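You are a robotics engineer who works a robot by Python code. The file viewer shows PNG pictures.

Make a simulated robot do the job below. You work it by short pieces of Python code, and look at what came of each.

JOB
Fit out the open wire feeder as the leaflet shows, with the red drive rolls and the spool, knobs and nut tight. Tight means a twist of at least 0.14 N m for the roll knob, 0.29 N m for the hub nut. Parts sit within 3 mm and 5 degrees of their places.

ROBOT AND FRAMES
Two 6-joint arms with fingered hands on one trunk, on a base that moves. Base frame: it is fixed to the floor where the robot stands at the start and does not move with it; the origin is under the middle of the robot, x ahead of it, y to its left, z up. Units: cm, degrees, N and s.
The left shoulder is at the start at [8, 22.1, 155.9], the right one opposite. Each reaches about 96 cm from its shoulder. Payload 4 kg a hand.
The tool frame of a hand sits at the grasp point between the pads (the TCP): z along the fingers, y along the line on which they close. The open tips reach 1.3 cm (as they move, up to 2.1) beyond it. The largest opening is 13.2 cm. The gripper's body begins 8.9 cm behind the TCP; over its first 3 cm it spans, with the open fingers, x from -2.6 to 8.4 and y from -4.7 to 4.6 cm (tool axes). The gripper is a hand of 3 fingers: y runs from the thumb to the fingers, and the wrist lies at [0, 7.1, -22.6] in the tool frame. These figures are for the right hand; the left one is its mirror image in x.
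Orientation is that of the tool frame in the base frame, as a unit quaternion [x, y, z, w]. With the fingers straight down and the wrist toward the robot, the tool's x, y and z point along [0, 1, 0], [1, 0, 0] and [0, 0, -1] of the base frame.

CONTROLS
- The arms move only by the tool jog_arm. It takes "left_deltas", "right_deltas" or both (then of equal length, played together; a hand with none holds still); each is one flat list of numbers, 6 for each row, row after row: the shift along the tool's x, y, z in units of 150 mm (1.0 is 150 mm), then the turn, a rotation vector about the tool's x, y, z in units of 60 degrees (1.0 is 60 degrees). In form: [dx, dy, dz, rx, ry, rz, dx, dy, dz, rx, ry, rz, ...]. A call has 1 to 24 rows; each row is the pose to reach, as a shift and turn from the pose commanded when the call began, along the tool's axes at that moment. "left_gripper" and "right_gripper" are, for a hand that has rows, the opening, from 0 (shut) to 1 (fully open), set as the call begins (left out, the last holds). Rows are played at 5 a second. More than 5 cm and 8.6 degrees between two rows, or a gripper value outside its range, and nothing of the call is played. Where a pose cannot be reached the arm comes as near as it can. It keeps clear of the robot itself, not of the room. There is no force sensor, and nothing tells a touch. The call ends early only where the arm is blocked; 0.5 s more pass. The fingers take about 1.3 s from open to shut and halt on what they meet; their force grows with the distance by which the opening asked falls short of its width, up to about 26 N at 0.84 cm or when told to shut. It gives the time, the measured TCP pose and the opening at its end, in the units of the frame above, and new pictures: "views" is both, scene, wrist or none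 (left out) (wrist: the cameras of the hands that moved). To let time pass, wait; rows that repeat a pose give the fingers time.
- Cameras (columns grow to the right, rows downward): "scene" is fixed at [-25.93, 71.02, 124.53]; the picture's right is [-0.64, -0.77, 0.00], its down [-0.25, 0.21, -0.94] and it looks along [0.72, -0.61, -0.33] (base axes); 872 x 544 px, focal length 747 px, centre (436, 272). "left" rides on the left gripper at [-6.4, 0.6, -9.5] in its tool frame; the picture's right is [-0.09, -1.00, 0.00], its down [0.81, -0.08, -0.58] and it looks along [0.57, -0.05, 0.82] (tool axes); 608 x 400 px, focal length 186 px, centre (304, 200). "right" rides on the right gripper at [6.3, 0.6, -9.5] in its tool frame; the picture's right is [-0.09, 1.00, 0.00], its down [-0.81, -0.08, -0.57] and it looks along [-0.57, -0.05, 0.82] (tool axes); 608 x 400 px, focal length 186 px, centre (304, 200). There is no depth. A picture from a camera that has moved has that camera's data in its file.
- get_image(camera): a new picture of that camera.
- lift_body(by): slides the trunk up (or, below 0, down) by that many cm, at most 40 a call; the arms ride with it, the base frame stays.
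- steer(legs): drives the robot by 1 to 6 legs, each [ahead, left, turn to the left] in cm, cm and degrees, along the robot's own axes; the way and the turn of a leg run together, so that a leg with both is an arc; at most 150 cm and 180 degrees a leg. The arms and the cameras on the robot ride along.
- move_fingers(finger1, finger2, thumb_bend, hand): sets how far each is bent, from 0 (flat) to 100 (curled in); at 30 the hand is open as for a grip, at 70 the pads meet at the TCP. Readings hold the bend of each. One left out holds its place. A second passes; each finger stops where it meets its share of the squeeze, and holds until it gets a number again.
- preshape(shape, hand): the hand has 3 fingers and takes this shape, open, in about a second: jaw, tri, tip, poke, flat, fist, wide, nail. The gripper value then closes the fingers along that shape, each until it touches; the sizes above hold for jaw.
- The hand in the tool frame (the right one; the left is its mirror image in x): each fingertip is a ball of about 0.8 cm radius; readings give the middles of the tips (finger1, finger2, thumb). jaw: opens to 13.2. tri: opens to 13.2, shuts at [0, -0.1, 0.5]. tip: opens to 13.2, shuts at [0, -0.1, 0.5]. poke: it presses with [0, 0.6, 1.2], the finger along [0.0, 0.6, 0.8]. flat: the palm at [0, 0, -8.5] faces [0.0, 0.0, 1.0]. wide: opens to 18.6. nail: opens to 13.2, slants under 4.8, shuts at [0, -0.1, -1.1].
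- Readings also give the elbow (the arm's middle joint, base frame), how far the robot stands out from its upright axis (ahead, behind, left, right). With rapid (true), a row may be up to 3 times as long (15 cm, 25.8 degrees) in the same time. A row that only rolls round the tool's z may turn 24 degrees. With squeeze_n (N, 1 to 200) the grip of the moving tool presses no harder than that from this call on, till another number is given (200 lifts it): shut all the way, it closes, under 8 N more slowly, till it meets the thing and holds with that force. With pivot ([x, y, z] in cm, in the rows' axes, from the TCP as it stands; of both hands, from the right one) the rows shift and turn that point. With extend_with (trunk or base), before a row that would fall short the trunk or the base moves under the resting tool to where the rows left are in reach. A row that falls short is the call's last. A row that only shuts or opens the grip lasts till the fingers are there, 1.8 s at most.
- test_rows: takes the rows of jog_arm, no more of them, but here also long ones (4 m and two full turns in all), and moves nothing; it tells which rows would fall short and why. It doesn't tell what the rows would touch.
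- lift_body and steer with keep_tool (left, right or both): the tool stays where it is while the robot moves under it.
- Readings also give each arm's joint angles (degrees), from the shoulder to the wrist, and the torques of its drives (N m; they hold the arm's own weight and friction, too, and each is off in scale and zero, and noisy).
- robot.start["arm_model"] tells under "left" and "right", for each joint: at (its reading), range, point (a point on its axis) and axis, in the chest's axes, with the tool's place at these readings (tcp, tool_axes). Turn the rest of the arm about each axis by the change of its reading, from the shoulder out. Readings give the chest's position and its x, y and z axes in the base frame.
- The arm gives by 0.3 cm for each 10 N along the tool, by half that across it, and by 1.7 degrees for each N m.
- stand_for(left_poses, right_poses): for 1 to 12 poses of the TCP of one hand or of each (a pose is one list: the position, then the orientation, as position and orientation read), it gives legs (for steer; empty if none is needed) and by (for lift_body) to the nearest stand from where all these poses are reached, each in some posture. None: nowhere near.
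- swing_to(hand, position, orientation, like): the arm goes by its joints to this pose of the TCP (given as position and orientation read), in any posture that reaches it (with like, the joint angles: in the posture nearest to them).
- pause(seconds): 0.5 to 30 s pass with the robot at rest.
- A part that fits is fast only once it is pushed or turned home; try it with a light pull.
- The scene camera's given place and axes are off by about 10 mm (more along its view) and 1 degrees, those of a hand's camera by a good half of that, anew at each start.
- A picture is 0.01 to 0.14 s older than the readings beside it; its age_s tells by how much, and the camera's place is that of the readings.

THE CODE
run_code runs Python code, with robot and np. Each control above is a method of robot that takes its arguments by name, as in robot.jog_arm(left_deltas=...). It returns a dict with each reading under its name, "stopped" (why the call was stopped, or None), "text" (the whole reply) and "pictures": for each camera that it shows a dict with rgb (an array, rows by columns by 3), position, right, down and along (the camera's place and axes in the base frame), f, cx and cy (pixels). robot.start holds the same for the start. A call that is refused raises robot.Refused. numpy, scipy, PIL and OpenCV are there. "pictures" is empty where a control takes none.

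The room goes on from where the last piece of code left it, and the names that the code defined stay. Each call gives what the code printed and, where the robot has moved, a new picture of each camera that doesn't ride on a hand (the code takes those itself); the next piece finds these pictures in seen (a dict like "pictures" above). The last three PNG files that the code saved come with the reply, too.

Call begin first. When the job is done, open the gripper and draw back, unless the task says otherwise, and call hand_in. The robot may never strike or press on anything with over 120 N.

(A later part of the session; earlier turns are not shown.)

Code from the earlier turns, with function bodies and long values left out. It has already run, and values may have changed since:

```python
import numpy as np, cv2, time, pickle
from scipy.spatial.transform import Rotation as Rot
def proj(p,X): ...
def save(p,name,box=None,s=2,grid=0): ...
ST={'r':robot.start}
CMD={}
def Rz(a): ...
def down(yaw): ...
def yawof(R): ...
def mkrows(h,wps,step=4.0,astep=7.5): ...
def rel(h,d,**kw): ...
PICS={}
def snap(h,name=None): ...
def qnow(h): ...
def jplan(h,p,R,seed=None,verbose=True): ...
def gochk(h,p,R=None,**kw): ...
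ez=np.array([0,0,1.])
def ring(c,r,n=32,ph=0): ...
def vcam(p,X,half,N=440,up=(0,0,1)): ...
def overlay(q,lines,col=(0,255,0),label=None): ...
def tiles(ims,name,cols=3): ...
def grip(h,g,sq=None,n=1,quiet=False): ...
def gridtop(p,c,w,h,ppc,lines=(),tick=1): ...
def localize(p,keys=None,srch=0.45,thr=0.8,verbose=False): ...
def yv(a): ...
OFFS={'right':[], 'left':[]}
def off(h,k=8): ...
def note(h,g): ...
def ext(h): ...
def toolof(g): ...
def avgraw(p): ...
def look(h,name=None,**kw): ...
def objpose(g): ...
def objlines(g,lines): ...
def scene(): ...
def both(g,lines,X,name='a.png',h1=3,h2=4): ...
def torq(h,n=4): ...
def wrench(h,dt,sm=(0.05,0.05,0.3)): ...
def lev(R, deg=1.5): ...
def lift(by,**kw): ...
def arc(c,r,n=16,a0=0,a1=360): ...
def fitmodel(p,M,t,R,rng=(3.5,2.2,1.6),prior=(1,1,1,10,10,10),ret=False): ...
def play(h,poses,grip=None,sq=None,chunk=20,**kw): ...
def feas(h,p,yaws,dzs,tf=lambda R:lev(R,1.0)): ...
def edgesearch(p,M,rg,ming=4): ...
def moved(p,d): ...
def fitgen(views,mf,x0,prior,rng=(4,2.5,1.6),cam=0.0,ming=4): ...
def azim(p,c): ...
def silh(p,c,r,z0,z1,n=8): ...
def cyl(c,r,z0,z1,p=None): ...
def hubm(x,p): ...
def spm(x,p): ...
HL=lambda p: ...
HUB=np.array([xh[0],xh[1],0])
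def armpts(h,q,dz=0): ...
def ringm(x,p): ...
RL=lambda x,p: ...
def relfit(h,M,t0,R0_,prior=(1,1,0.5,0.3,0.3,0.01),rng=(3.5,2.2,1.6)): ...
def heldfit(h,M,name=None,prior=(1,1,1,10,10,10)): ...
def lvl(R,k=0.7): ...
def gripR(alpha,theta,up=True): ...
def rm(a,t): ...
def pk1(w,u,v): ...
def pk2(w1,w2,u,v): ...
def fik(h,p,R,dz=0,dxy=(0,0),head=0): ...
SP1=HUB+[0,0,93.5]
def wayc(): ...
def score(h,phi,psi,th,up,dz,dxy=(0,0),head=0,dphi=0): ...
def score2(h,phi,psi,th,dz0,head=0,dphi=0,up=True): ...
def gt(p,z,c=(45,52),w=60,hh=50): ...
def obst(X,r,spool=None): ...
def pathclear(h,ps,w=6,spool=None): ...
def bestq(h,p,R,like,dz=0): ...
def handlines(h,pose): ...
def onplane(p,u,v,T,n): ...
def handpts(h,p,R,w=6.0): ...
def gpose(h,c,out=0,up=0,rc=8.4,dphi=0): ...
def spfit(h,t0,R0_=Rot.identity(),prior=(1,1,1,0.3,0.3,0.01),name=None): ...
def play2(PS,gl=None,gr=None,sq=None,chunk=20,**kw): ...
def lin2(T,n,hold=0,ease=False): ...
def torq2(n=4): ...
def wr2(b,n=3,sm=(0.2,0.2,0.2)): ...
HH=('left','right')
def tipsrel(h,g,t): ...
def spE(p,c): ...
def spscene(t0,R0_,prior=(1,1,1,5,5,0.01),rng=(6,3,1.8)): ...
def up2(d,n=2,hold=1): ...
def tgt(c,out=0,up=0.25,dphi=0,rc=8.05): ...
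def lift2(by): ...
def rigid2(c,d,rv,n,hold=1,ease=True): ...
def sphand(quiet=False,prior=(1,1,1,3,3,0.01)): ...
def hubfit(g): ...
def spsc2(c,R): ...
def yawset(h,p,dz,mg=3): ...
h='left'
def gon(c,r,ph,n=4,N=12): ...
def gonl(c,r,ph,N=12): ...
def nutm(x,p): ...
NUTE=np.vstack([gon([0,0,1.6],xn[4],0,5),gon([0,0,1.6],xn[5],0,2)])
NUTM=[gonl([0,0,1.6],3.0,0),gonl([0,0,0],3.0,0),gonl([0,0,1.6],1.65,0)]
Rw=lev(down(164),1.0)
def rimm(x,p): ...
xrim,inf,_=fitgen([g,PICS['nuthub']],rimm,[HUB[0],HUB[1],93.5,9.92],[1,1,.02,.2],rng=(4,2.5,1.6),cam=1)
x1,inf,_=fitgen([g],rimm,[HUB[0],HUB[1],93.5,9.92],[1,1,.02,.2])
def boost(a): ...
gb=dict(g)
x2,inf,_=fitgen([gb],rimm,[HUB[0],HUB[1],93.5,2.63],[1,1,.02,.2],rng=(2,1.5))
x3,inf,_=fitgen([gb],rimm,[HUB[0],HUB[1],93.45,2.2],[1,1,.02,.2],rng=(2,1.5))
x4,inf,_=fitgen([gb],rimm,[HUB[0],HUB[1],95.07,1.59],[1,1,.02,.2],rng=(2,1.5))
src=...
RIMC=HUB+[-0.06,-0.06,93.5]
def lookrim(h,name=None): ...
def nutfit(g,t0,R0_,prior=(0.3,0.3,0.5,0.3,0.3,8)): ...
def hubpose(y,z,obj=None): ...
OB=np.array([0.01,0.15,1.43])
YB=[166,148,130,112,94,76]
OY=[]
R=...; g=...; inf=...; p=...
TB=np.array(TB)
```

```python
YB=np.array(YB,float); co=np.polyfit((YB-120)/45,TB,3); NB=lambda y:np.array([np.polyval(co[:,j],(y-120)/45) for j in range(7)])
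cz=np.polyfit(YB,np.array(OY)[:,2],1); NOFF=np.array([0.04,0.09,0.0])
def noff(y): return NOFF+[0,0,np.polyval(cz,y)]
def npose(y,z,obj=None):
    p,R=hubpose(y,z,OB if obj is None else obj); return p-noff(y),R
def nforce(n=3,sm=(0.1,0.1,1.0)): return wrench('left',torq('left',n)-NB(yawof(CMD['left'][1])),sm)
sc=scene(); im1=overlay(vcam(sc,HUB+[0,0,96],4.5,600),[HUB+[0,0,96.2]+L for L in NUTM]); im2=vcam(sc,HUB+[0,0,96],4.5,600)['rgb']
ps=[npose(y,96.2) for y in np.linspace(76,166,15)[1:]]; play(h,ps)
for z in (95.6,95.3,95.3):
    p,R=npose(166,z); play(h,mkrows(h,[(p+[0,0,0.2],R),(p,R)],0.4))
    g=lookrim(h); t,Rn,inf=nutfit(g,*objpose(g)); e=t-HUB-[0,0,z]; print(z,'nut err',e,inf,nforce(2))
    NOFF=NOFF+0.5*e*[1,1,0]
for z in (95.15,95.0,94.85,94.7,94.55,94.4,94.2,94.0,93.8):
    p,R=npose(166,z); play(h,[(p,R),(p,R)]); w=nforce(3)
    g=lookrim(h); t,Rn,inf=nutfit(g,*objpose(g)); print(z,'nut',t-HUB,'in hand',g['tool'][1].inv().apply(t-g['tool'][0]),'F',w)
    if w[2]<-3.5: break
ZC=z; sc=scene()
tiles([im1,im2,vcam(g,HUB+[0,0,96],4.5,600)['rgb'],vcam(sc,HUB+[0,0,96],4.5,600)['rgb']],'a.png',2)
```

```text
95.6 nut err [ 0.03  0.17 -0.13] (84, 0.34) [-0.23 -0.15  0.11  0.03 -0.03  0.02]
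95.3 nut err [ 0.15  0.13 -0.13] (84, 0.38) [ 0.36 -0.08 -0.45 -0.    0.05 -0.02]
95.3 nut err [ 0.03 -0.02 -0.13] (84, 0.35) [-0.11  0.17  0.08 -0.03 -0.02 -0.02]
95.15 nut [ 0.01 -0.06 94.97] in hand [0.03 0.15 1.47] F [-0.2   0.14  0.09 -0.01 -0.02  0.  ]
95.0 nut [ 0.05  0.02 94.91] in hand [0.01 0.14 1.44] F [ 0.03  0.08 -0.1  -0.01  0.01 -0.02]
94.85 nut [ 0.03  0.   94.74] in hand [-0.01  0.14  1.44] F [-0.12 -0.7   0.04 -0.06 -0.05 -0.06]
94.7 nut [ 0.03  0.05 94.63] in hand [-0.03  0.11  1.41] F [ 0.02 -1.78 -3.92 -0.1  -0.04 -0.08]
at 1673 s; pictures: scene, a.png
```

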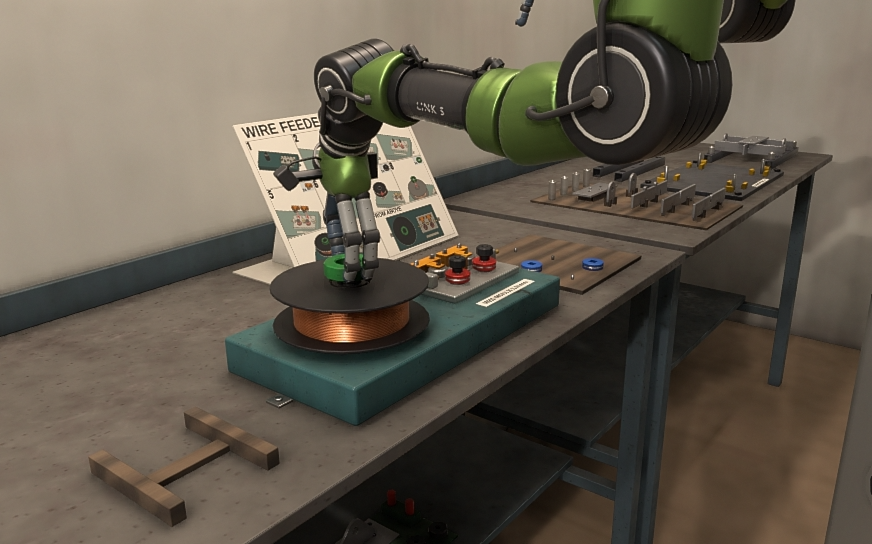

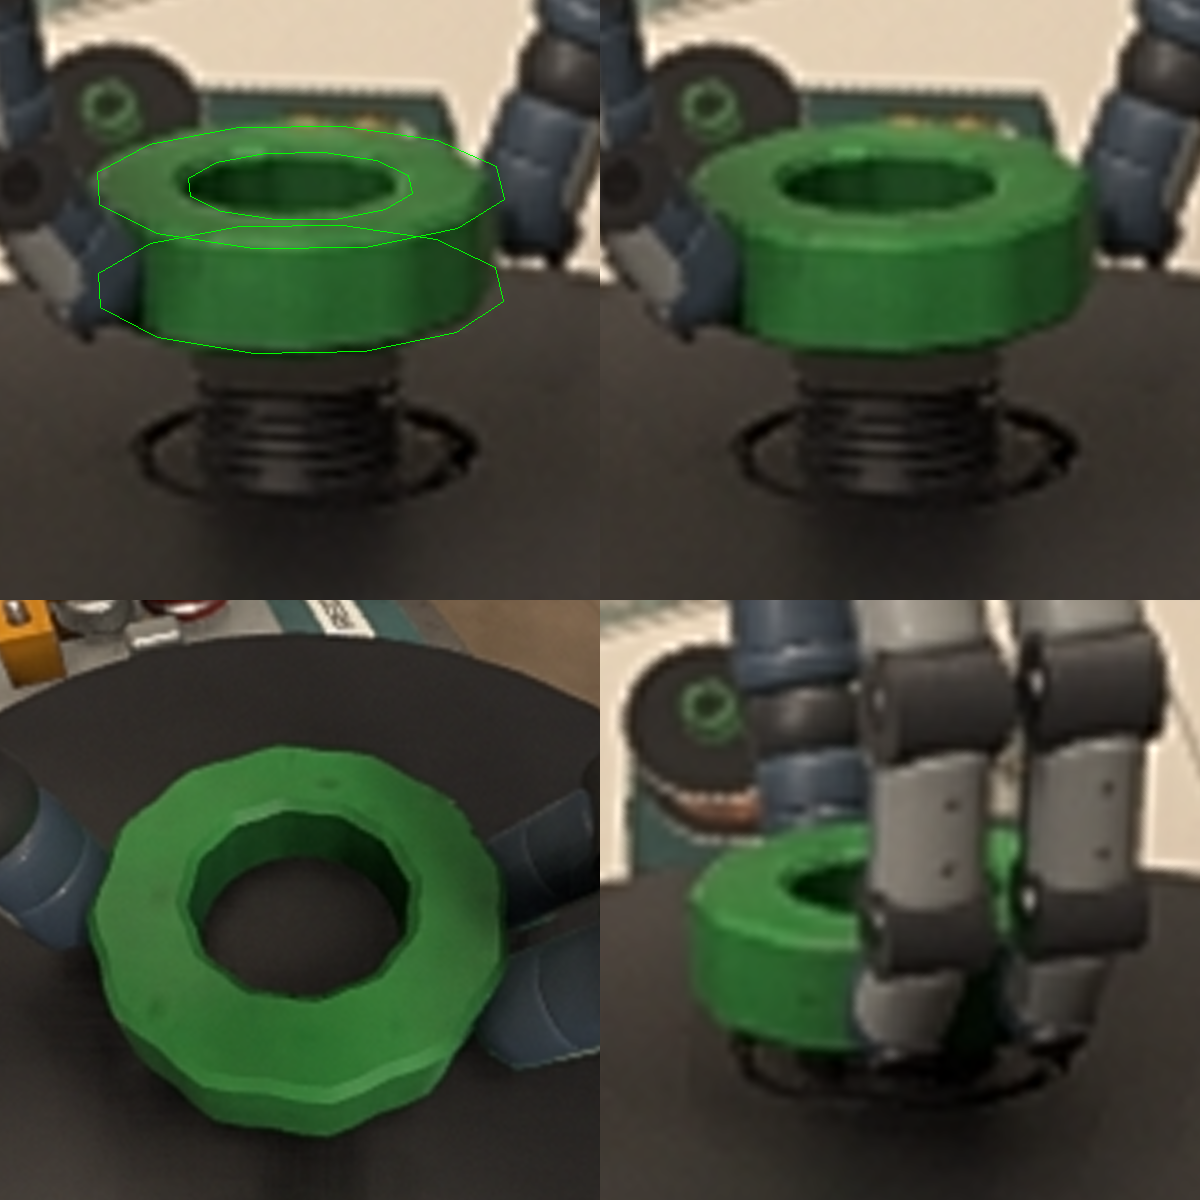

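```python
def nstroke(y0,y1,z0,z1,astep=6,hold=1):
    n=int(np.ceil(abs(y1-y0)/astep)); ps=[npose(y0+(y1-y0)*i/n,z0+(z1-z0)*i/n) for i in range(1,n+1)]
    return play(h,ps+[ps[-1]]*hold,chunk=24)
NOFF=NOFF+[0,-0.03,0]
z=94.7
for y0,y1 in ((166,136),(136,106),(106,76)):
    nstroke(y0,y1,z,z-0.03); z-=0.03; w=nforce(4)
    g=lookrim(h); t,Rn,inf=nutfit(g,*objpose(g)); print(y1,'nut',t-HUB,'in hand',g['tool'][1].inv().apply(t-g['tool'][0]),'ph %.1f'%((Rn.as_euler('zyx',degrees=True)[0]-yawof(g['tool'][1])+15)%30-15),'F',w)
scA=scene()
for dz in (0.15,0.3):
    p,R=npose(76,z+dz); play(h,[(p,R)]*2); w=nforce(3); g=lookrim(h); t,Rn,inf=nutfit(g,*objpose(g)); print('pull',dz,t-HUB,'F',w)
    if w[2]>3: break
scB=scene(); p,R=npose(76,z+0.05); play(h,[(p,R)]*2)
tiles([vcam(s_,HUB+[0,0,95.5],4.5,600)['rgb'] for s_ in (scA,scB)],'a.png',2)
```

```text
136 nut [ 0.01  0.02 94.55] in hand [0.01 0.16 1.47] ph -0.4 F [-0.52 -1.54  0.21 -0.06 -0.05 -0.07]
106 nut [ 0.08  0.02 94.59] in hand [-0.04  0.12  1.42] ph -0.4 F [-0.66 -0.79  0.64 -0.02 -0.01 -0.02]
76 nut [ 0.01  0.02 94.51] in hand [-0.02  0.13  1.48] ph 1.0 F [-2.22  0.58 -0.65  0.01  0.05 -0.05]
pull 0.15 [ 0.02  0.03 94.51] F [-1.87 -0.19  5.24  0.01 -0.09  0.04]
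at 1686 s; pictures: scene, a.png
```

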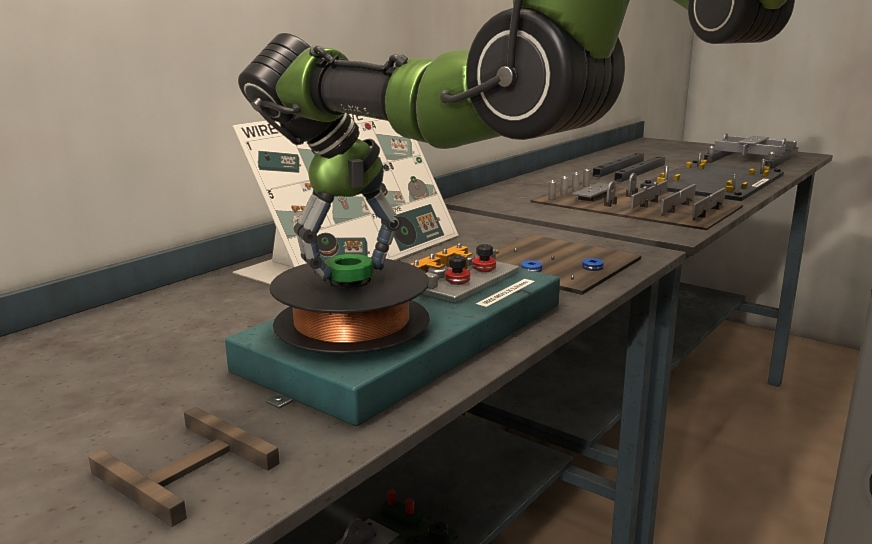

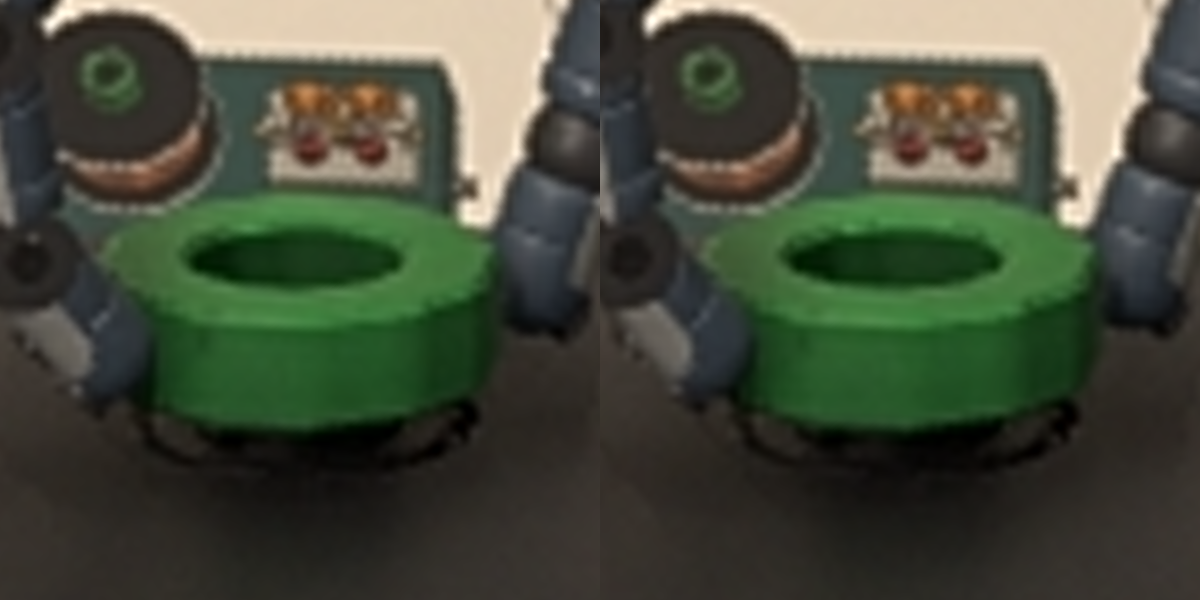

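```python
NLOG=[]
def nutnow(zg,phg):
    g=lookrim(h); best=None
    for dp in (0,10,-10):
        t,Rn,inf=fitmodel(g,NUTE,HUB+[0,0,zg],Rz(phg+dp),prior=(0.05,0.05,0.3,0.1,0.1,10))
        if best is None or inf[1]<best[2][1]-0.02: best=(t,Rn,inf)
    t,Rn,inf=best; return g,t[2],Rn.as_euler('zyx',degrees=True)[0],inf
def nrelease(): grip(h,7.3/13.2,quiet=True); return ST['r']['left_gripper_width']
def ngrab(w=5.15):
    grip(h,6.05/13.2,quiet=True); grip(h,w/13.2,quiet=True); return ST['r']['left_gripper_width']
OBold=OB.copy(); OB=np.array([0.0,0.14,1.58])
print('open',nrelease())
g,zn,phn,inf=nutnow(94.52,76); print(zn,phn,inf)
ZN=94.6   # height to command for the nut (the fit reads about 0.08 lower)
def cycle(i,dz=0.1,y0=166,y1=76):
    global ZN,phn
    y=yawof(CMD[h][1]); nstroke(y,y0,ZN+0.1,ZN,astep=7.5)
    g,zn,phn,inf=nutnow(ZN-0.08,y0); e=g['tool'][0]-hubpose(y0,zn,OB)[0]
    w0=ngrab(); f0=nforce(2)
    ym=(y0+y1)/2; nstroke(y0,ym,ZN,ZN-dz/2); fm=nforce(2)
    if fm[5]>-0.25: nstroke(ym,y1,ZN-dz/2,ZN-dz); ZN-=dz
    f1=nforce(4); w1=ST['r']['left_gripper_width']; yy=yawof(CMD[h][1])
    g2,zn2,ph2,inf2=nutnow(ZN-0.08,yy); wo=nrelease(); sc=scene(); NLOG.append((sc,g2,zn2))
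    print(i,'start z %.2f ph %.1f'%(zn,(phn-y0+15)%30-15),'e',e,'w',w0,'F0',f0[:3],'| mid Mz %.2f'%fm[5],'| end y %.0f z %.2f ph %.1f'%(yy,zn2,(ph2-yy+15)%30-15),'F',f1[:3],'Mz %.2f'%f1[5],'w',w1,wo)
    ZN-=np.clip(-f1[2],-5,5)*-0.012   # press -> raise, pull -> sink
    return min(fm[5],f1[5]),zn2
for i in range(4):
    m,zz=cycle(i)
    if m<-0.25: break
tiles([vcam(l[0],HUB+[0,0,95],4.5,400)['rgb'] for l in NLOG[-4:]],'a.png',2)
```

```text
open 7.24
94.62913722573317 75.86022487929866 (84, 0.31)
0 start z 94.64 ph 0.1 e [-0.02 -0.03 -0.09] w 5.48 F0 [-0.43  0.58 -0.47] | mid Mz -0.00 | end y 76 z 94.56 ph 2.2 F [-1.13 -1.04  3.92] Mz 0.05 w 5.44 7.2
1 start z 94.56 ph 2.0 e [-0.   -0.04 -0.19] w 5.41 F0 [-0.16  0.58 -0.57] | mid Mz 0.02 | end y 76 z 94.47 ph 3.6 F [ 0.38 -2.98  4.28] Mz 0.06 w 5.41 7.23
2 start z 94.49 ph 3.2 e [-0.07 -0.05 -0.27] w 5.41 F0 [-0.42  0.75 -0.67] | mid Mz -0.09 | end y 76 z 94.41 ph 4.5 F [ 0.89 -3.68  1.97] Mz 0.06 w 5.43 7.26
3 start z 94.41 ph 4.4 e [-0.04 -0.07 -0.38] w 5.35 F0 [-0.16  0.54 -0.77] | mid Mz 0.02 | end y 76 z 94.33 ph 5.4 F [ 0.69 -2.88  5.4 ] Mz 0.05 w 5.36 7.3
at 1749 s; pictures: scene, a.png
```

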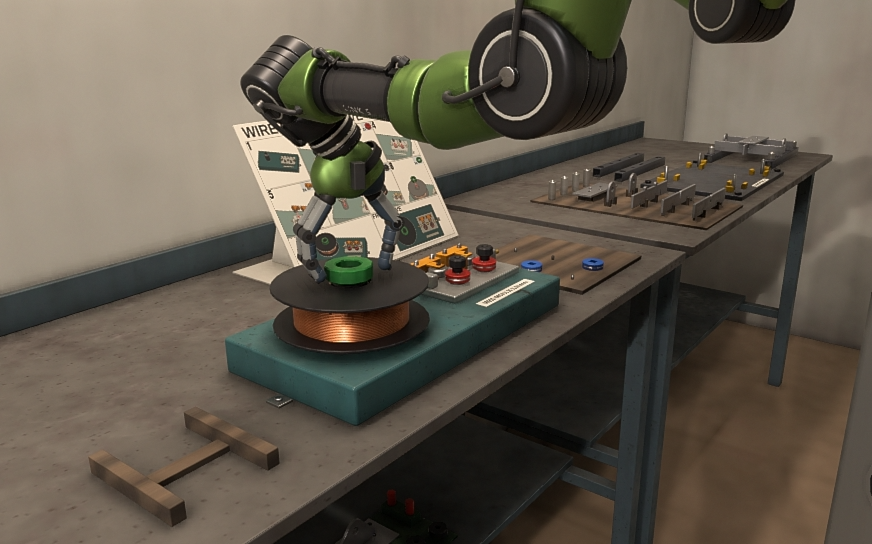

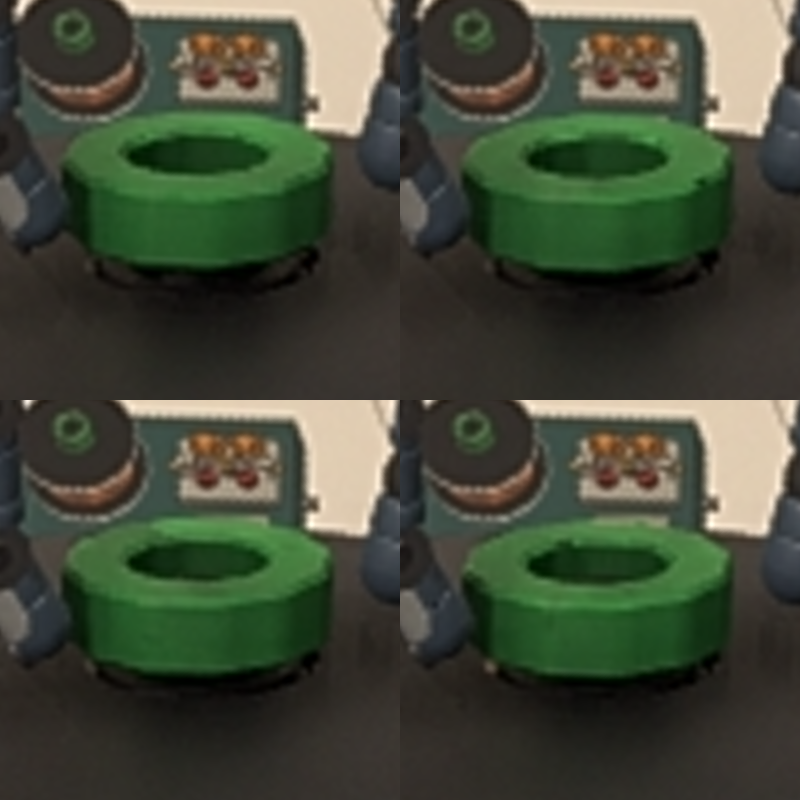

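```python
cz=[0,0.17]; NOFF=NOFF+[0,-0.04,0]; ZN=94.33
def cycle(i,y0=166):
    global ZN,phn
    y=yawof(CMD[h][1]); nstroke(y,y0,ZN+0.05,ZN,astep=7.5)
    g,zn,phn,inf=nutnow(ZN,y0); e=g['tool'][0]-hubpose(y0,zn,OB)[0]; ph=(phn-y0+15)%30-15
    y1=float(np.clip(75-ph,72,80)); ZN=0.5*ZN+0.5*zn
    w0=ngrab(); f0=nforce(2); k=0.3/360; nseg=2 if ZN>93.8 else 6; ys=np.linspace(y0,y1,nseg+1); ms=[]
    for a,b in zip(ys[:-1],ys[1:]):
        nstroke(a,b,ZN,ZN-k*(a-b)); ZN-=k*(a-b); f1=nforce(3); ms.append(round(f1[5],2))
        if f1[5]<-0.2: break
    w1=ST['r']['left_gripper_width']; yy=yawof(CMD[h][1])
    g2,zn2,ph2,inf2=nutnow(ZN,yy); tight=ms[-1]<-0.2
    if not tight: nrelease()
    sc=scene(); NLOG.append((sc,g2,zn2))
    print(i,'start z %.2f ph %.1f'%(zn,ph),'e',e,'w',w0,'| Mz',[float(m) for m in ms],'| end y %.0f z %.2f ph %.1f'%(yy,zn2,(ph2-yy+15)%30-15),'F',f1[:3],'w',w1)
    return tight,zn2
for i in range(4,11):
    tight,zz=cycle(i)
    if tight: break
tiles([vcam(l[0],HUB+[0,0,95],4.5,400)['rgb'] for l in NLOG[-6:]],'a.png',3)
```

```text
4 start z 94.34 ph 5.5 e [ 0.04  0.02 -0.08] w 5.41 | Mz [-0.06, 0.02] | end y 72 z 94.03 ph 6.2 F [-0.64 -1.7   0.56] w 5.42
5 start z 94.26 ph 2.6 e [-0.05  0.06 -0.15] w 5.44 | Mz [-0.02, 0.02] | end y 72 z 93.95 ph 3.6 F [ 1.06 -3.07  1.55] w 5.44
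6 start z 94.19 ph -0.0 e [-0.03  0.04  0.  ] w 5.44 | Mz [-0.05, -0.03] | end y 75 z 93.87 ph 1.0 F [-0.59 -2.04 -3.37] w 5.5
7 start z 94.11 ph 0.1 e [ 0.03  0.06 -0.11] w 5.47 | Mz [-0.04, 0.02] | end y 75 z 93.80 ph 2.1 F [ 0.5  -4.05 -0.08] w 5.45
8 start z 94.05 ph 1.7 e [ 0.03 -0.03 -0.03] w 5.42 | Mz [0.01, 0.02] | end y 73 z 93.71 ph 2.8 F [ 1.55 -2.47 -1.54] w 5.43
9 start z 93.96 ph -0.0 e [ 0.02  0.02 -0.01] w 5.47 | Mz [-0.02, -0.04] | end y 75 z 93.65 ph 1.0 F [ 0.03 -1.63 -6.53] w 5.4
10 start z 93.88 ph -0.0 e [ 0.04  0.12 -0.2 ] w 5.43 | Mz [-0.03, -0.02] | end y 75 z 93.57 ph 0.6 F [-2.91  0.17  1.52] w 5.44
at 1855 s; pictures: scene, a.png
```

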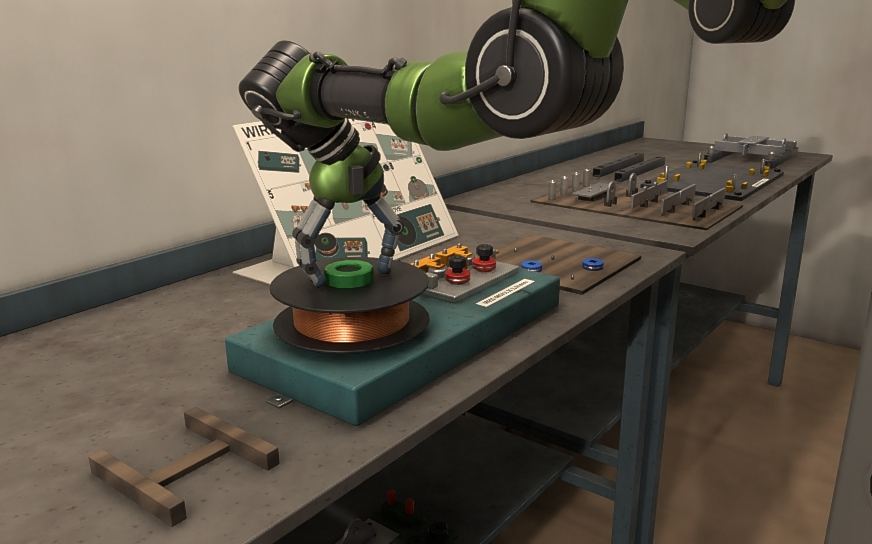

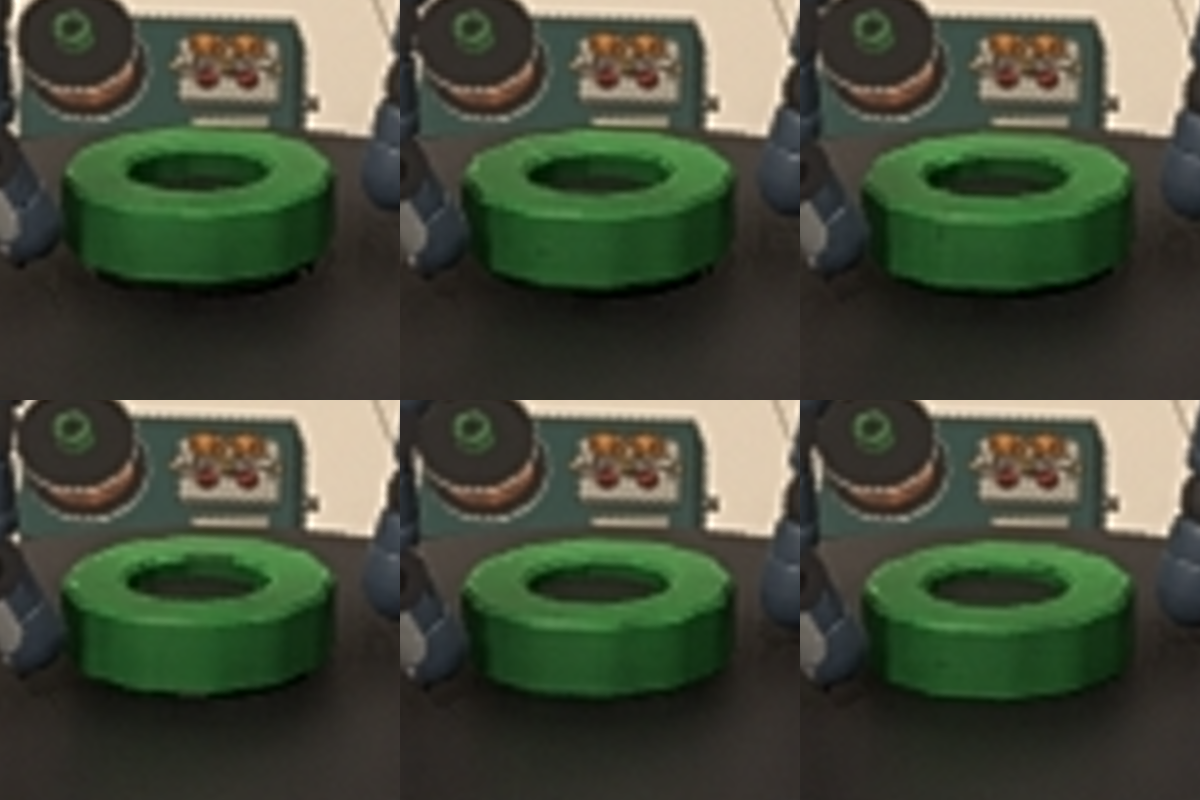

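```python
OB=np.array([0.0,0.14,1.66]); ZN=93.8
for i in range(11,16):
    tight,zz=cycle(i)
    if tight: break
print(nforce(10),ST['r']['left_fingertips'])
g,zn,phn,inf=nutnow(ZN,yawof(CMD[h][1]))
both(g,[HUB+[0,0,93.5]+Rz(phn).apply(L) for L in NUTM],HUB+[0,0,94.5],h1=5,h2=5)
```

```text
11 start z 93.83 ph -0.1 e [-0.    0.02 -0.06] w 5.47 | Mz [-0.17, -0.07] | end y 75 z 93.57 ph -0.7 F [-1.08 -2.21 -1.44] w 5.46
12 start z 93.81 ph -0.9 e [ 0.1  -0.02 -0.1 ] w 5.47 | Mz [-0.12, -0.3] | end y 136 z 93.83 ph -1.1 F [-2.49 -1.79 -1.1 ] w 5.39
[-2.36 -1.56 -1.4  -0.07 -0.04 -0.26] [[-1.16, 3.52, 0.55], [1.18, 3.51, 0.52], [-0.05, -3.6, 0.37]]
at 1888 s; pictures: scene, a.png
```

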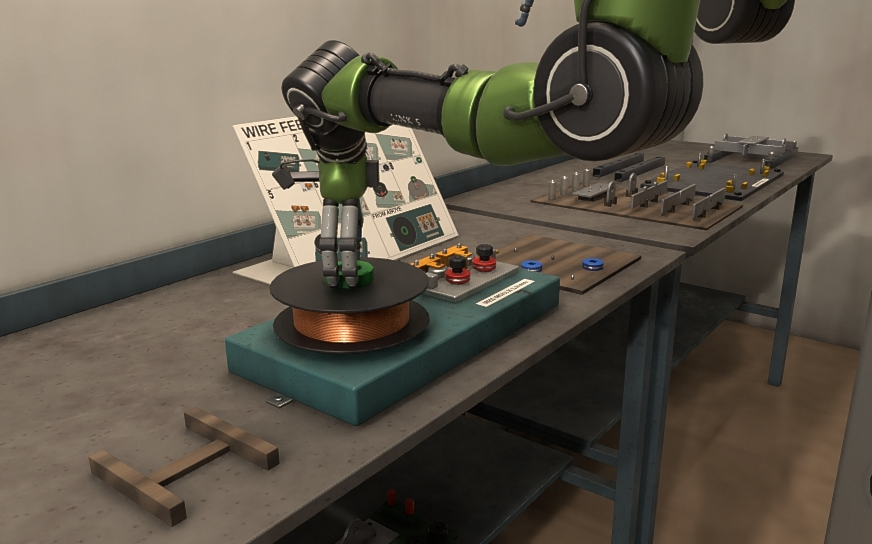

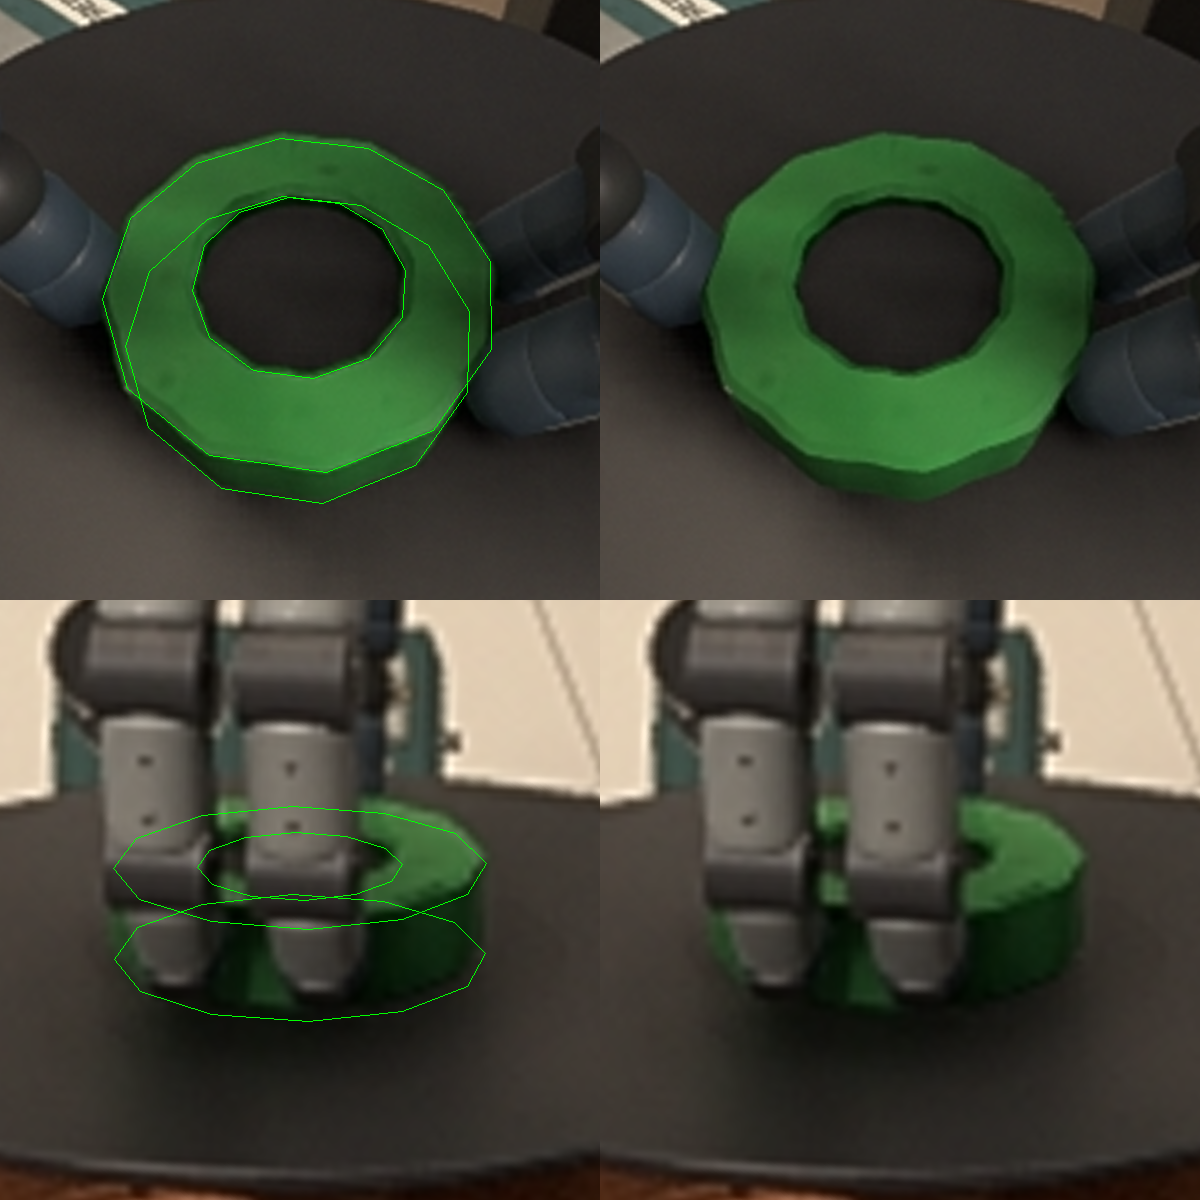

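```python
grip(h,4.85/13.2)
def nstate(n=8,tag=''):
    w=nforce(n); y=yawof(CMD[h][1]); g,zn,ph,inf=nutnow(93.8,y); yt=yawof(g['tool'][1])
    print(tag,'cmd yaw %.1f tool %.1f nut ph %.1f z %.2f'%(y,yt,(ph-y+15)%30-15,zn),'F',w,'w',ST['r']['left_gripper_width'],inf); return w
w=nstate()
for k in range(8):
    y=yawof(CMD[h][1]); nstroke(y,y-4,ZN,ZN,astep=2); w=nstate()
    if w[5]<-0.55: break
```

```text
left g 0.367 w 5.34 bend [54.0, 54.0, 54.0] tips [[-1.19, 3.37, 0.55], [1.18, 3.51, 0.52], [0.0, -3.52, 0.41]]
 cmd yaw 136.0 tool 136.4 nut ph -1.7 z 93.78 F [-2.89 -1.41 -0.42 -0.08 -0.07 -0.26] w 5.34 (84, 0.27)
 cmd yaw 132.0 tool 132.8 nut ph -0.1 z 93.80 F [-1.31 -2.42  0.24 -0.11 -0.06 -0.44] w 5.38 (83, 0.31)
 cmd yaw 128.0 tool 129.0 nut ph 1.1 z 93.81 F [-1.05 -2.27 -3.48 -0.12  0.01 -0.51] w 5.38 (84, 0.25)
 cmd yaw 124.0 tool 124.6 nut ph 5.1 z 93.79 F [ 1.49  0.64  2.14  0.02  0.   -0.22] w 5.37 (83, 0.31)
 cmd yaw 120.0 tool 120.7 nut ph 9.2 z 93.79 F [ 4.1   1.04  0.37  0.02  0.04 -0.34] w 5.31 (84, 0.32)
 cmd yaw 116.0 tool 116.9 nut ph 13.4 z 93.56 F [ 4.15  1.45  2.13  0.05  0.03 -0.41] w 5.31 (82, 0.3)
 cmd yaw 112.0 tool 112.9 nut ph -10.7 z 93.82 F [ 4.82  0.97  3.22  0.04 -0.02 -0.46] w 5.37 (83, 0.38)
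 cmd yaw 108.0 tool 108.8 nut ph -10.1 z 93.80 F [ 3.   -0.35  1.72 -0.02 -0.02 -0.5 ] w 5.33 (83, 0.35)
 cmd yaw 104.0 tool 105.5 nut ph -8.3 z 93.80 F [ 2.94 -0.49  1.75 -0.02 -0.03 -0.55] w 5.36 (84, 0.25)
at 1933 s; pictures: scene
```

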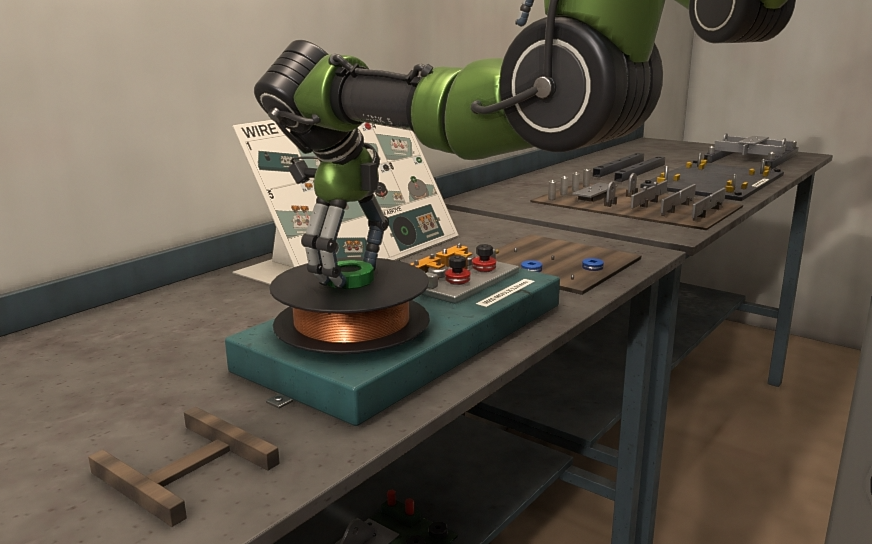

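```python
t1=torq(h,12); nrelease(); grip(h,7.3/13.2,quiet=True); t2=torq(h,12)
print('held wrench by release difference',wrench(h,t1-t2,(0.1,0.1,1.0)),'baseline resid',wrench(h,t2-NB(yawof(CMD[h][1])),(0.1,0.1,1.0)))
nstroke(yawof(CMD[h][1]),156,ZN+0.05,ZN,astep=7.5)
g,zn,phA,inf=nutnow(93.8,156); print('nut z',zn,'phase',phA,inf)
y0=156+((phA-156+15)%30-15); nstroke(156,y0,ZN,ZN)
ngrab(4.85); w=nstate()
for k in range(5):
    y=yawof(CMD[h][1]); nstroke(y,y-1.5,ZN,ZN,astep=1); w=nstate()
    if w[5]<-0.45: break
t1=torq(h,12); nrelease(); grip(h,7.3/13.2,quiet=True); t2=torq(h,12)
print('held wrench by release difference',wrench(h,t1-t2,(0.1,0.1,1.0)))
nstroke(yawof(CMD[h][1]),156,ZN+0.05,ZN,astep=7.5)
g,zn,phB,inf=nutnow(93.8,156); print('nut z',zn,'phase',phB,inf)
```

```text
held wrench by release difference [ 2.73 -0.49  2.46  0.   -0.08 -0.5 ] baseline resid [ 0.14  0.02 -0.64 -0.01  0.03 -0.02]
nut z 93.8377509346582 phase 156.77094833340198 (84, 0.25)
 cmd yaw 156.8 tool 156.9 nut ph -0.2 z 93.78 F [-1.03  0.35  0.2  -0.   -0.04 -0.01] w 5.4 (84, 0.32)
 cmd yaw 155.3 tool 155.4 nut ph 1.1 z 93.77 F [-2.11 -0.63  8.1  -0.05 -0.16 -0.28] w 5.4 (84, 0.37)
 cmd yaw 153.8 tool 154.0 nut ph 2.8 z 93.77 F [-2.74  2.25  5.45  0.13 -0.07 -0.06] w 5.37 (83, 0.36)
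 cmd yaw 152.3 tool 152.7 nut ph 4.1 z 93.76 F [-1.03  2.86  6.41  0.13 -0.04 -0.09] w 5.34 (84, 0.41)
 cmd yaw 150.8 tool 151.4 nut ph 5.9 z 93.74 F [ 0.33  2.84  4.14  0.12 -0.01 -0.15] w 5.3 (84, 0.41)
 cmd yaw 149.3 tool 150.0 nut ph 7.5 z 93.75 F [-0.79  4.41  3.43  0.2   0.03 -0.08] w 5.3 (84, 0.46)
held wrench by release difference [-1.06  4.48  4.47  0.21  0.01 -0.07]
nut z 93.80762519815082 phase 156.73151746634076 (84, 0.28)
at 1996 s; pictures: scene
```

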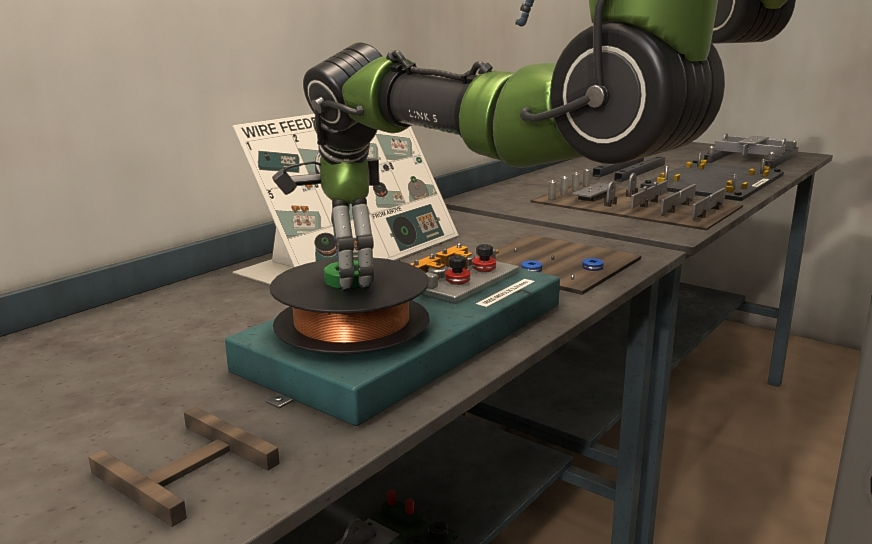

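```python
rel(h,[0,0,5],step=1,quiet=True); g1=lookrim(h,'N1')
gochk(h,HUB+[0,0,97.5]+9*yv(40),down(130),step=2,quiet=True); g2=lookrim(h,'N2')
gochk(h,HUB+[0,0,97.0]+16*yv(30),down(120),step=2,quiet=True); g3=look(h,'N3')
sc=scene()
def nb(x,p):   # x: z of nut bottom, z of nut top, spool top z, dx, dy, outer radius
    c=HUB+[x[3],x[4],0]; a,D=azim(p,c)
    return np.vstack([arc(c+[0,0,x[0]],x[5],20,a-55,a+55),arc(c+[0,0,x[1]],x[5]-0.08,20,a+125,a+235),silh(p,c,3.05,94.0,95.0,4),arc(c+[-0.06,-0.06,x[2]],9.95,24,a+120,a+240),arc(c+[-0.06,-0.06,x[2]-0.02],9.92,24,a-60,a+60)])
for nm,p in (('scene',sc),('N2',g2),('N3',g3)):
    x,inf,_=fitgen([p],nb,[93.6,95.2,93.5,0,0,3.0],[.3,.3,.3,.1,.1,.03],rng=(2.5,1.8,1.4)); print(nm,x,inf)
tiles([vcam(p,HUB+[0,0,94.2],5,600)['rgb'] for p in (sc,g3)]+[boost(vcam(p,HUB+[0,0,94.2],5,600)['rgb']) for p in (sc,g3)],'a.png',2)
```

```text
scene [93.7  95.34 93.47  0.06 -0.09  3.01] [(96, 0.25)]
N2 [93.8  95.43 93.57  0.08  0.04  3.  ] [(87, 0.2)]
N3 [93.82 95.56 93.7   0.1   0.    2.99] [(96, 0.15)]
at 2000 s; pictures: scene, a.png
```

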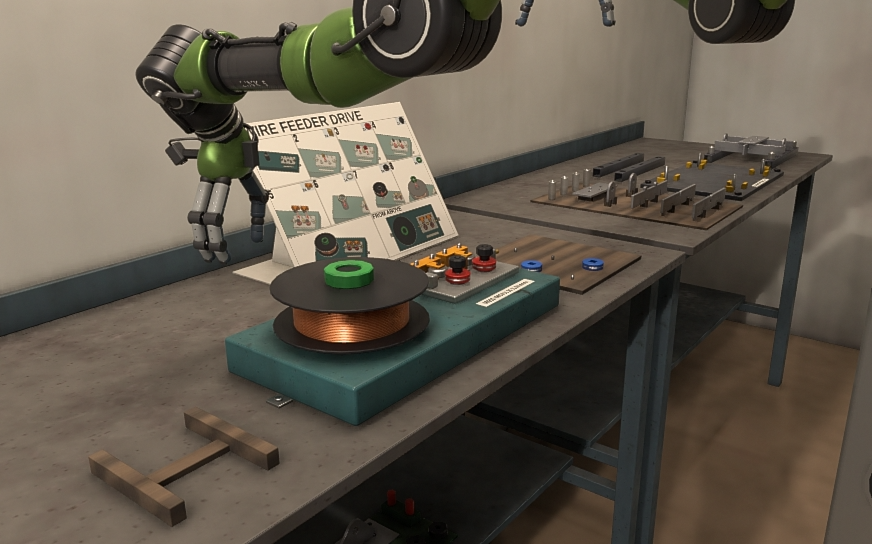

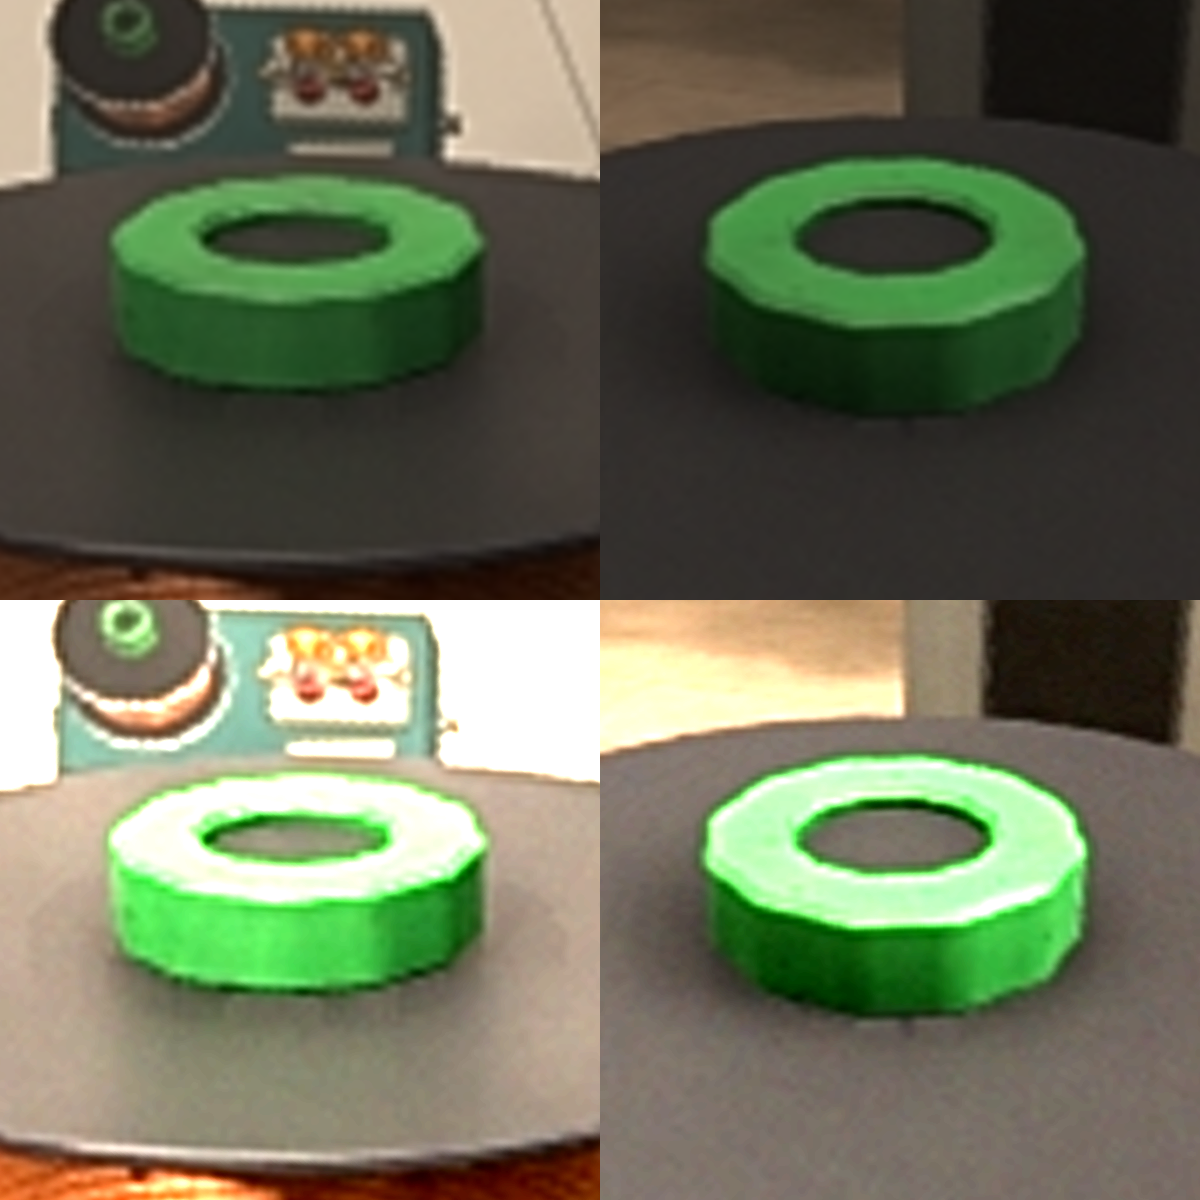

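```python
def camposes(h,X,dists,azs,z,dzs,top_=6):
    t,Rc=ext(h); out=[]; q0=qnow(h)
    for D in dists:
        for az in azs:
            c=np.r_[X[:2],z]+D*yv(az)
            for roll in range(0,360,30):
                for px in ((0,-90),(-90,-70),(60,-90),(0,-130)):
                    a=-yv(az); r=np.cross(a,ez); dn=np.cross(a,r)
                    Rv=Rot.from_rotvec(a*np.radians(roll))*Rot.from_matrix(np.array([r,dn,a]).T)
                    v=np.array([px[0],px[1],186.]); v/=np.linalg.norm(v); ax=np.cross(v,[0,0,1]); Q=Rot.from_rotvec(ax/np.linalg.norm(ax)*np.arccos(v[2]))
                    R=Rv*Q*Rc.inv(); p=c-R.apply(t)
                    cl=min(obst(*handpts(h,p,R,2.0),SP1).values())
                    if cl<2.5: continue
                    for dz in dzs:
                        for o in fik(h,p,R,dz):
                            if o[0]>10 and o[1][3]>20 and o[3][2]>100 and o[1][5]<-15: out.append((np.abs(o[1]-q0).max(),D,az,roll,px,dz,round(cl,1),round(o[0]),p,R,o[1]))
    out.sort(key=lambda o:o[0]); return out
t0=time.time()
CP={h_:camposes(h_,HUB,(14,17,20),range(-180,180,20),93.75,(0,-8)) for h_ in HH}
for h_ in HH:
    for o in CP[h_][:6]: print(h_,round(o[0]),o[1:8],o[8].round(0),o[9].apply([0,0,1]).round(2),o[10].round(0))
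print(time.time()-t0)
```

```text
left 48 (20, 100, 180, (60, -90), -8, np.float64(2.5), 14) [45. 34. 98.] [-0.09 -0.98 -0.18] [  47.   19.    0.   52.   84. -101.  146.]
left 48 (20, 120, 180, (60, -90), 0, np.float64(2.5), 26) [42. 32. 98.] [ 0.25 -0.95 -0.18] [ 54.   7.   0.  54.  88. -89. 137.]
left 50 (14, 80, 180, (0, -130), -8, np.float64(2.8), 17) [51. 29. 99.] [-0.17 -0.99 -0.01] [ 37.  29.   0.  33.  90. -98. 147.]
left 54 (20, 140, 180, (60, -90), -8, np.float64(2.5), 20) [40. 28. 98.] [ 0.56 -0.81 -0.18] [ 58. -18.   0.  94.  92. -74. 152.]
left 55 (20, 120, 180, (60, -90), -8, np.float64(2.5), 19) [42. 32. 98.] [ 0.25 -0.95 -0.18] [ 54.  -0.   0.  78.  88. -89. 153.]
left 56 (20, 140, 180, (60, -90), 0, np.float64(2.5), 34) [40. 28. 98.] [ 0.56 -0.81 -0.18] [ 58. -12.   0.  74.  96. -75. 138.]
right 91 (20, -120, 210, (-90, -70), 0, np.float64(4.1), 13) [42. 16. 99.] [ 0.04  1.   -0.07] [-32.  -4.   0.  71. 117. -18. 159.]
right 94 (20, 160, 240, (-90, -70), -8, np.float64(2.9), 22) [ 40.  26. 100.] [0.98 0.11 0.18] [-80.  31.   0.  33. -68. -93.  70.]
right 96 (17, -120, 210, (-90, -70), 0, np.float64(3.8), 18) [44. 19. 99.] [ 0.04  1.   -0.07] [-34.  -0.   0.  67. 122. -17. 154.]
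right 100 (20, -180, 240, (-90, -70), -8, np.float64(2.9), 29) [ 40.  23. 100.] [0.88 0.44 0.18] [-78.   7.   0.  70. -74. -77.  52.]
right 105 (20, -180, 240, (-90, -70), 0, np.float64(2.9), 29) [ 40.  23. 100.] [0.88 0.44 0.18] [-78.  15.   0.  43. -79. -73.  71.]
right 107 (17, -160, 210, (0, -130), 0, np.float64(3.9), 33) [44. 18. 99.] [ 0.94  0.34 -0.02] [-72.  13.   0.  50. -76. -82.  44.]
3.5776772499084473
at 2000 s; pictures: none, as the robot has not moved
```

```python
h='left'; o=[o for o in CP[h] if o[5]==0][0]; print(o[1:8]); p,R,q=o[8],o[9],o[10]
rel(h,[0,0,6],step=2,quiet=True,grip=2.0/13.2)
s=bestq(h,p+[0,0,7],R,q); ps=jplan(h,p+[0,0,7],R,s[1]); pc=pathclear(h,ps,3,SP1); print(pc)
assert min(pc.values())>3
play(h,ps); gochk(h,p+[0,0,0.3],R,step=1)
gA=look(h,'graze1'); print(gA['position'])
rel(h,[0,0,93.7-gA['position'][2]],quiet=True); gB=look(h,'graze2'); print(gB['position'])
save(gB,'b.png')
tiles([boost(vcam(g_,HUB+[0,0,94.2],4.5,600)['rgb']) for g_ in (gA,gB)]+[overlay(vcam(g_,HUB+[0,0,94.2],4.5,600),[]) for g_ in (gA,gB)],'a.png',2)
```

```text
(20, 120, 180, (60, -90), 0, np.float64(2.5), 26)
left q1 [ 54.   0.   0.  75.  88. -89. 151.] rows 15
[[63.0, 31.0, 103.0], [60.0, 32.0, 101.0], [56.0, 32.0, 100.0], [53.0, 32.0, 100.0], [50.0, 32.0, 100.0], [48.0, 31.0, 100.0], [46.0, 31.0, 102.0], [44.0, 31.0, 103.0], [42.0, 32.0, 105.0]]
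{'table': np.float64(15.1), 'feeder': np.float64(10.3), 'drive': np.float64(19.2), 'hub': np.float64(6.4), 'spool': np.float64(3.8), 'leaf': np.float64(24.0)}
left t 2007.2 pos [42.15 31.69 98.14] yaw -166.9 err [0.23 0.13 0.1 ] rot [-0.4  -0.02 -0.14] w 1.98 q [54.0, 6.7, 0.0, 55.0, 88.7, -89.1, 137.7]
[39.77 40.68 94.08]
[39.72 40.71 93.76]
at 2008 s; pictures: scene, b.png, a.png
```

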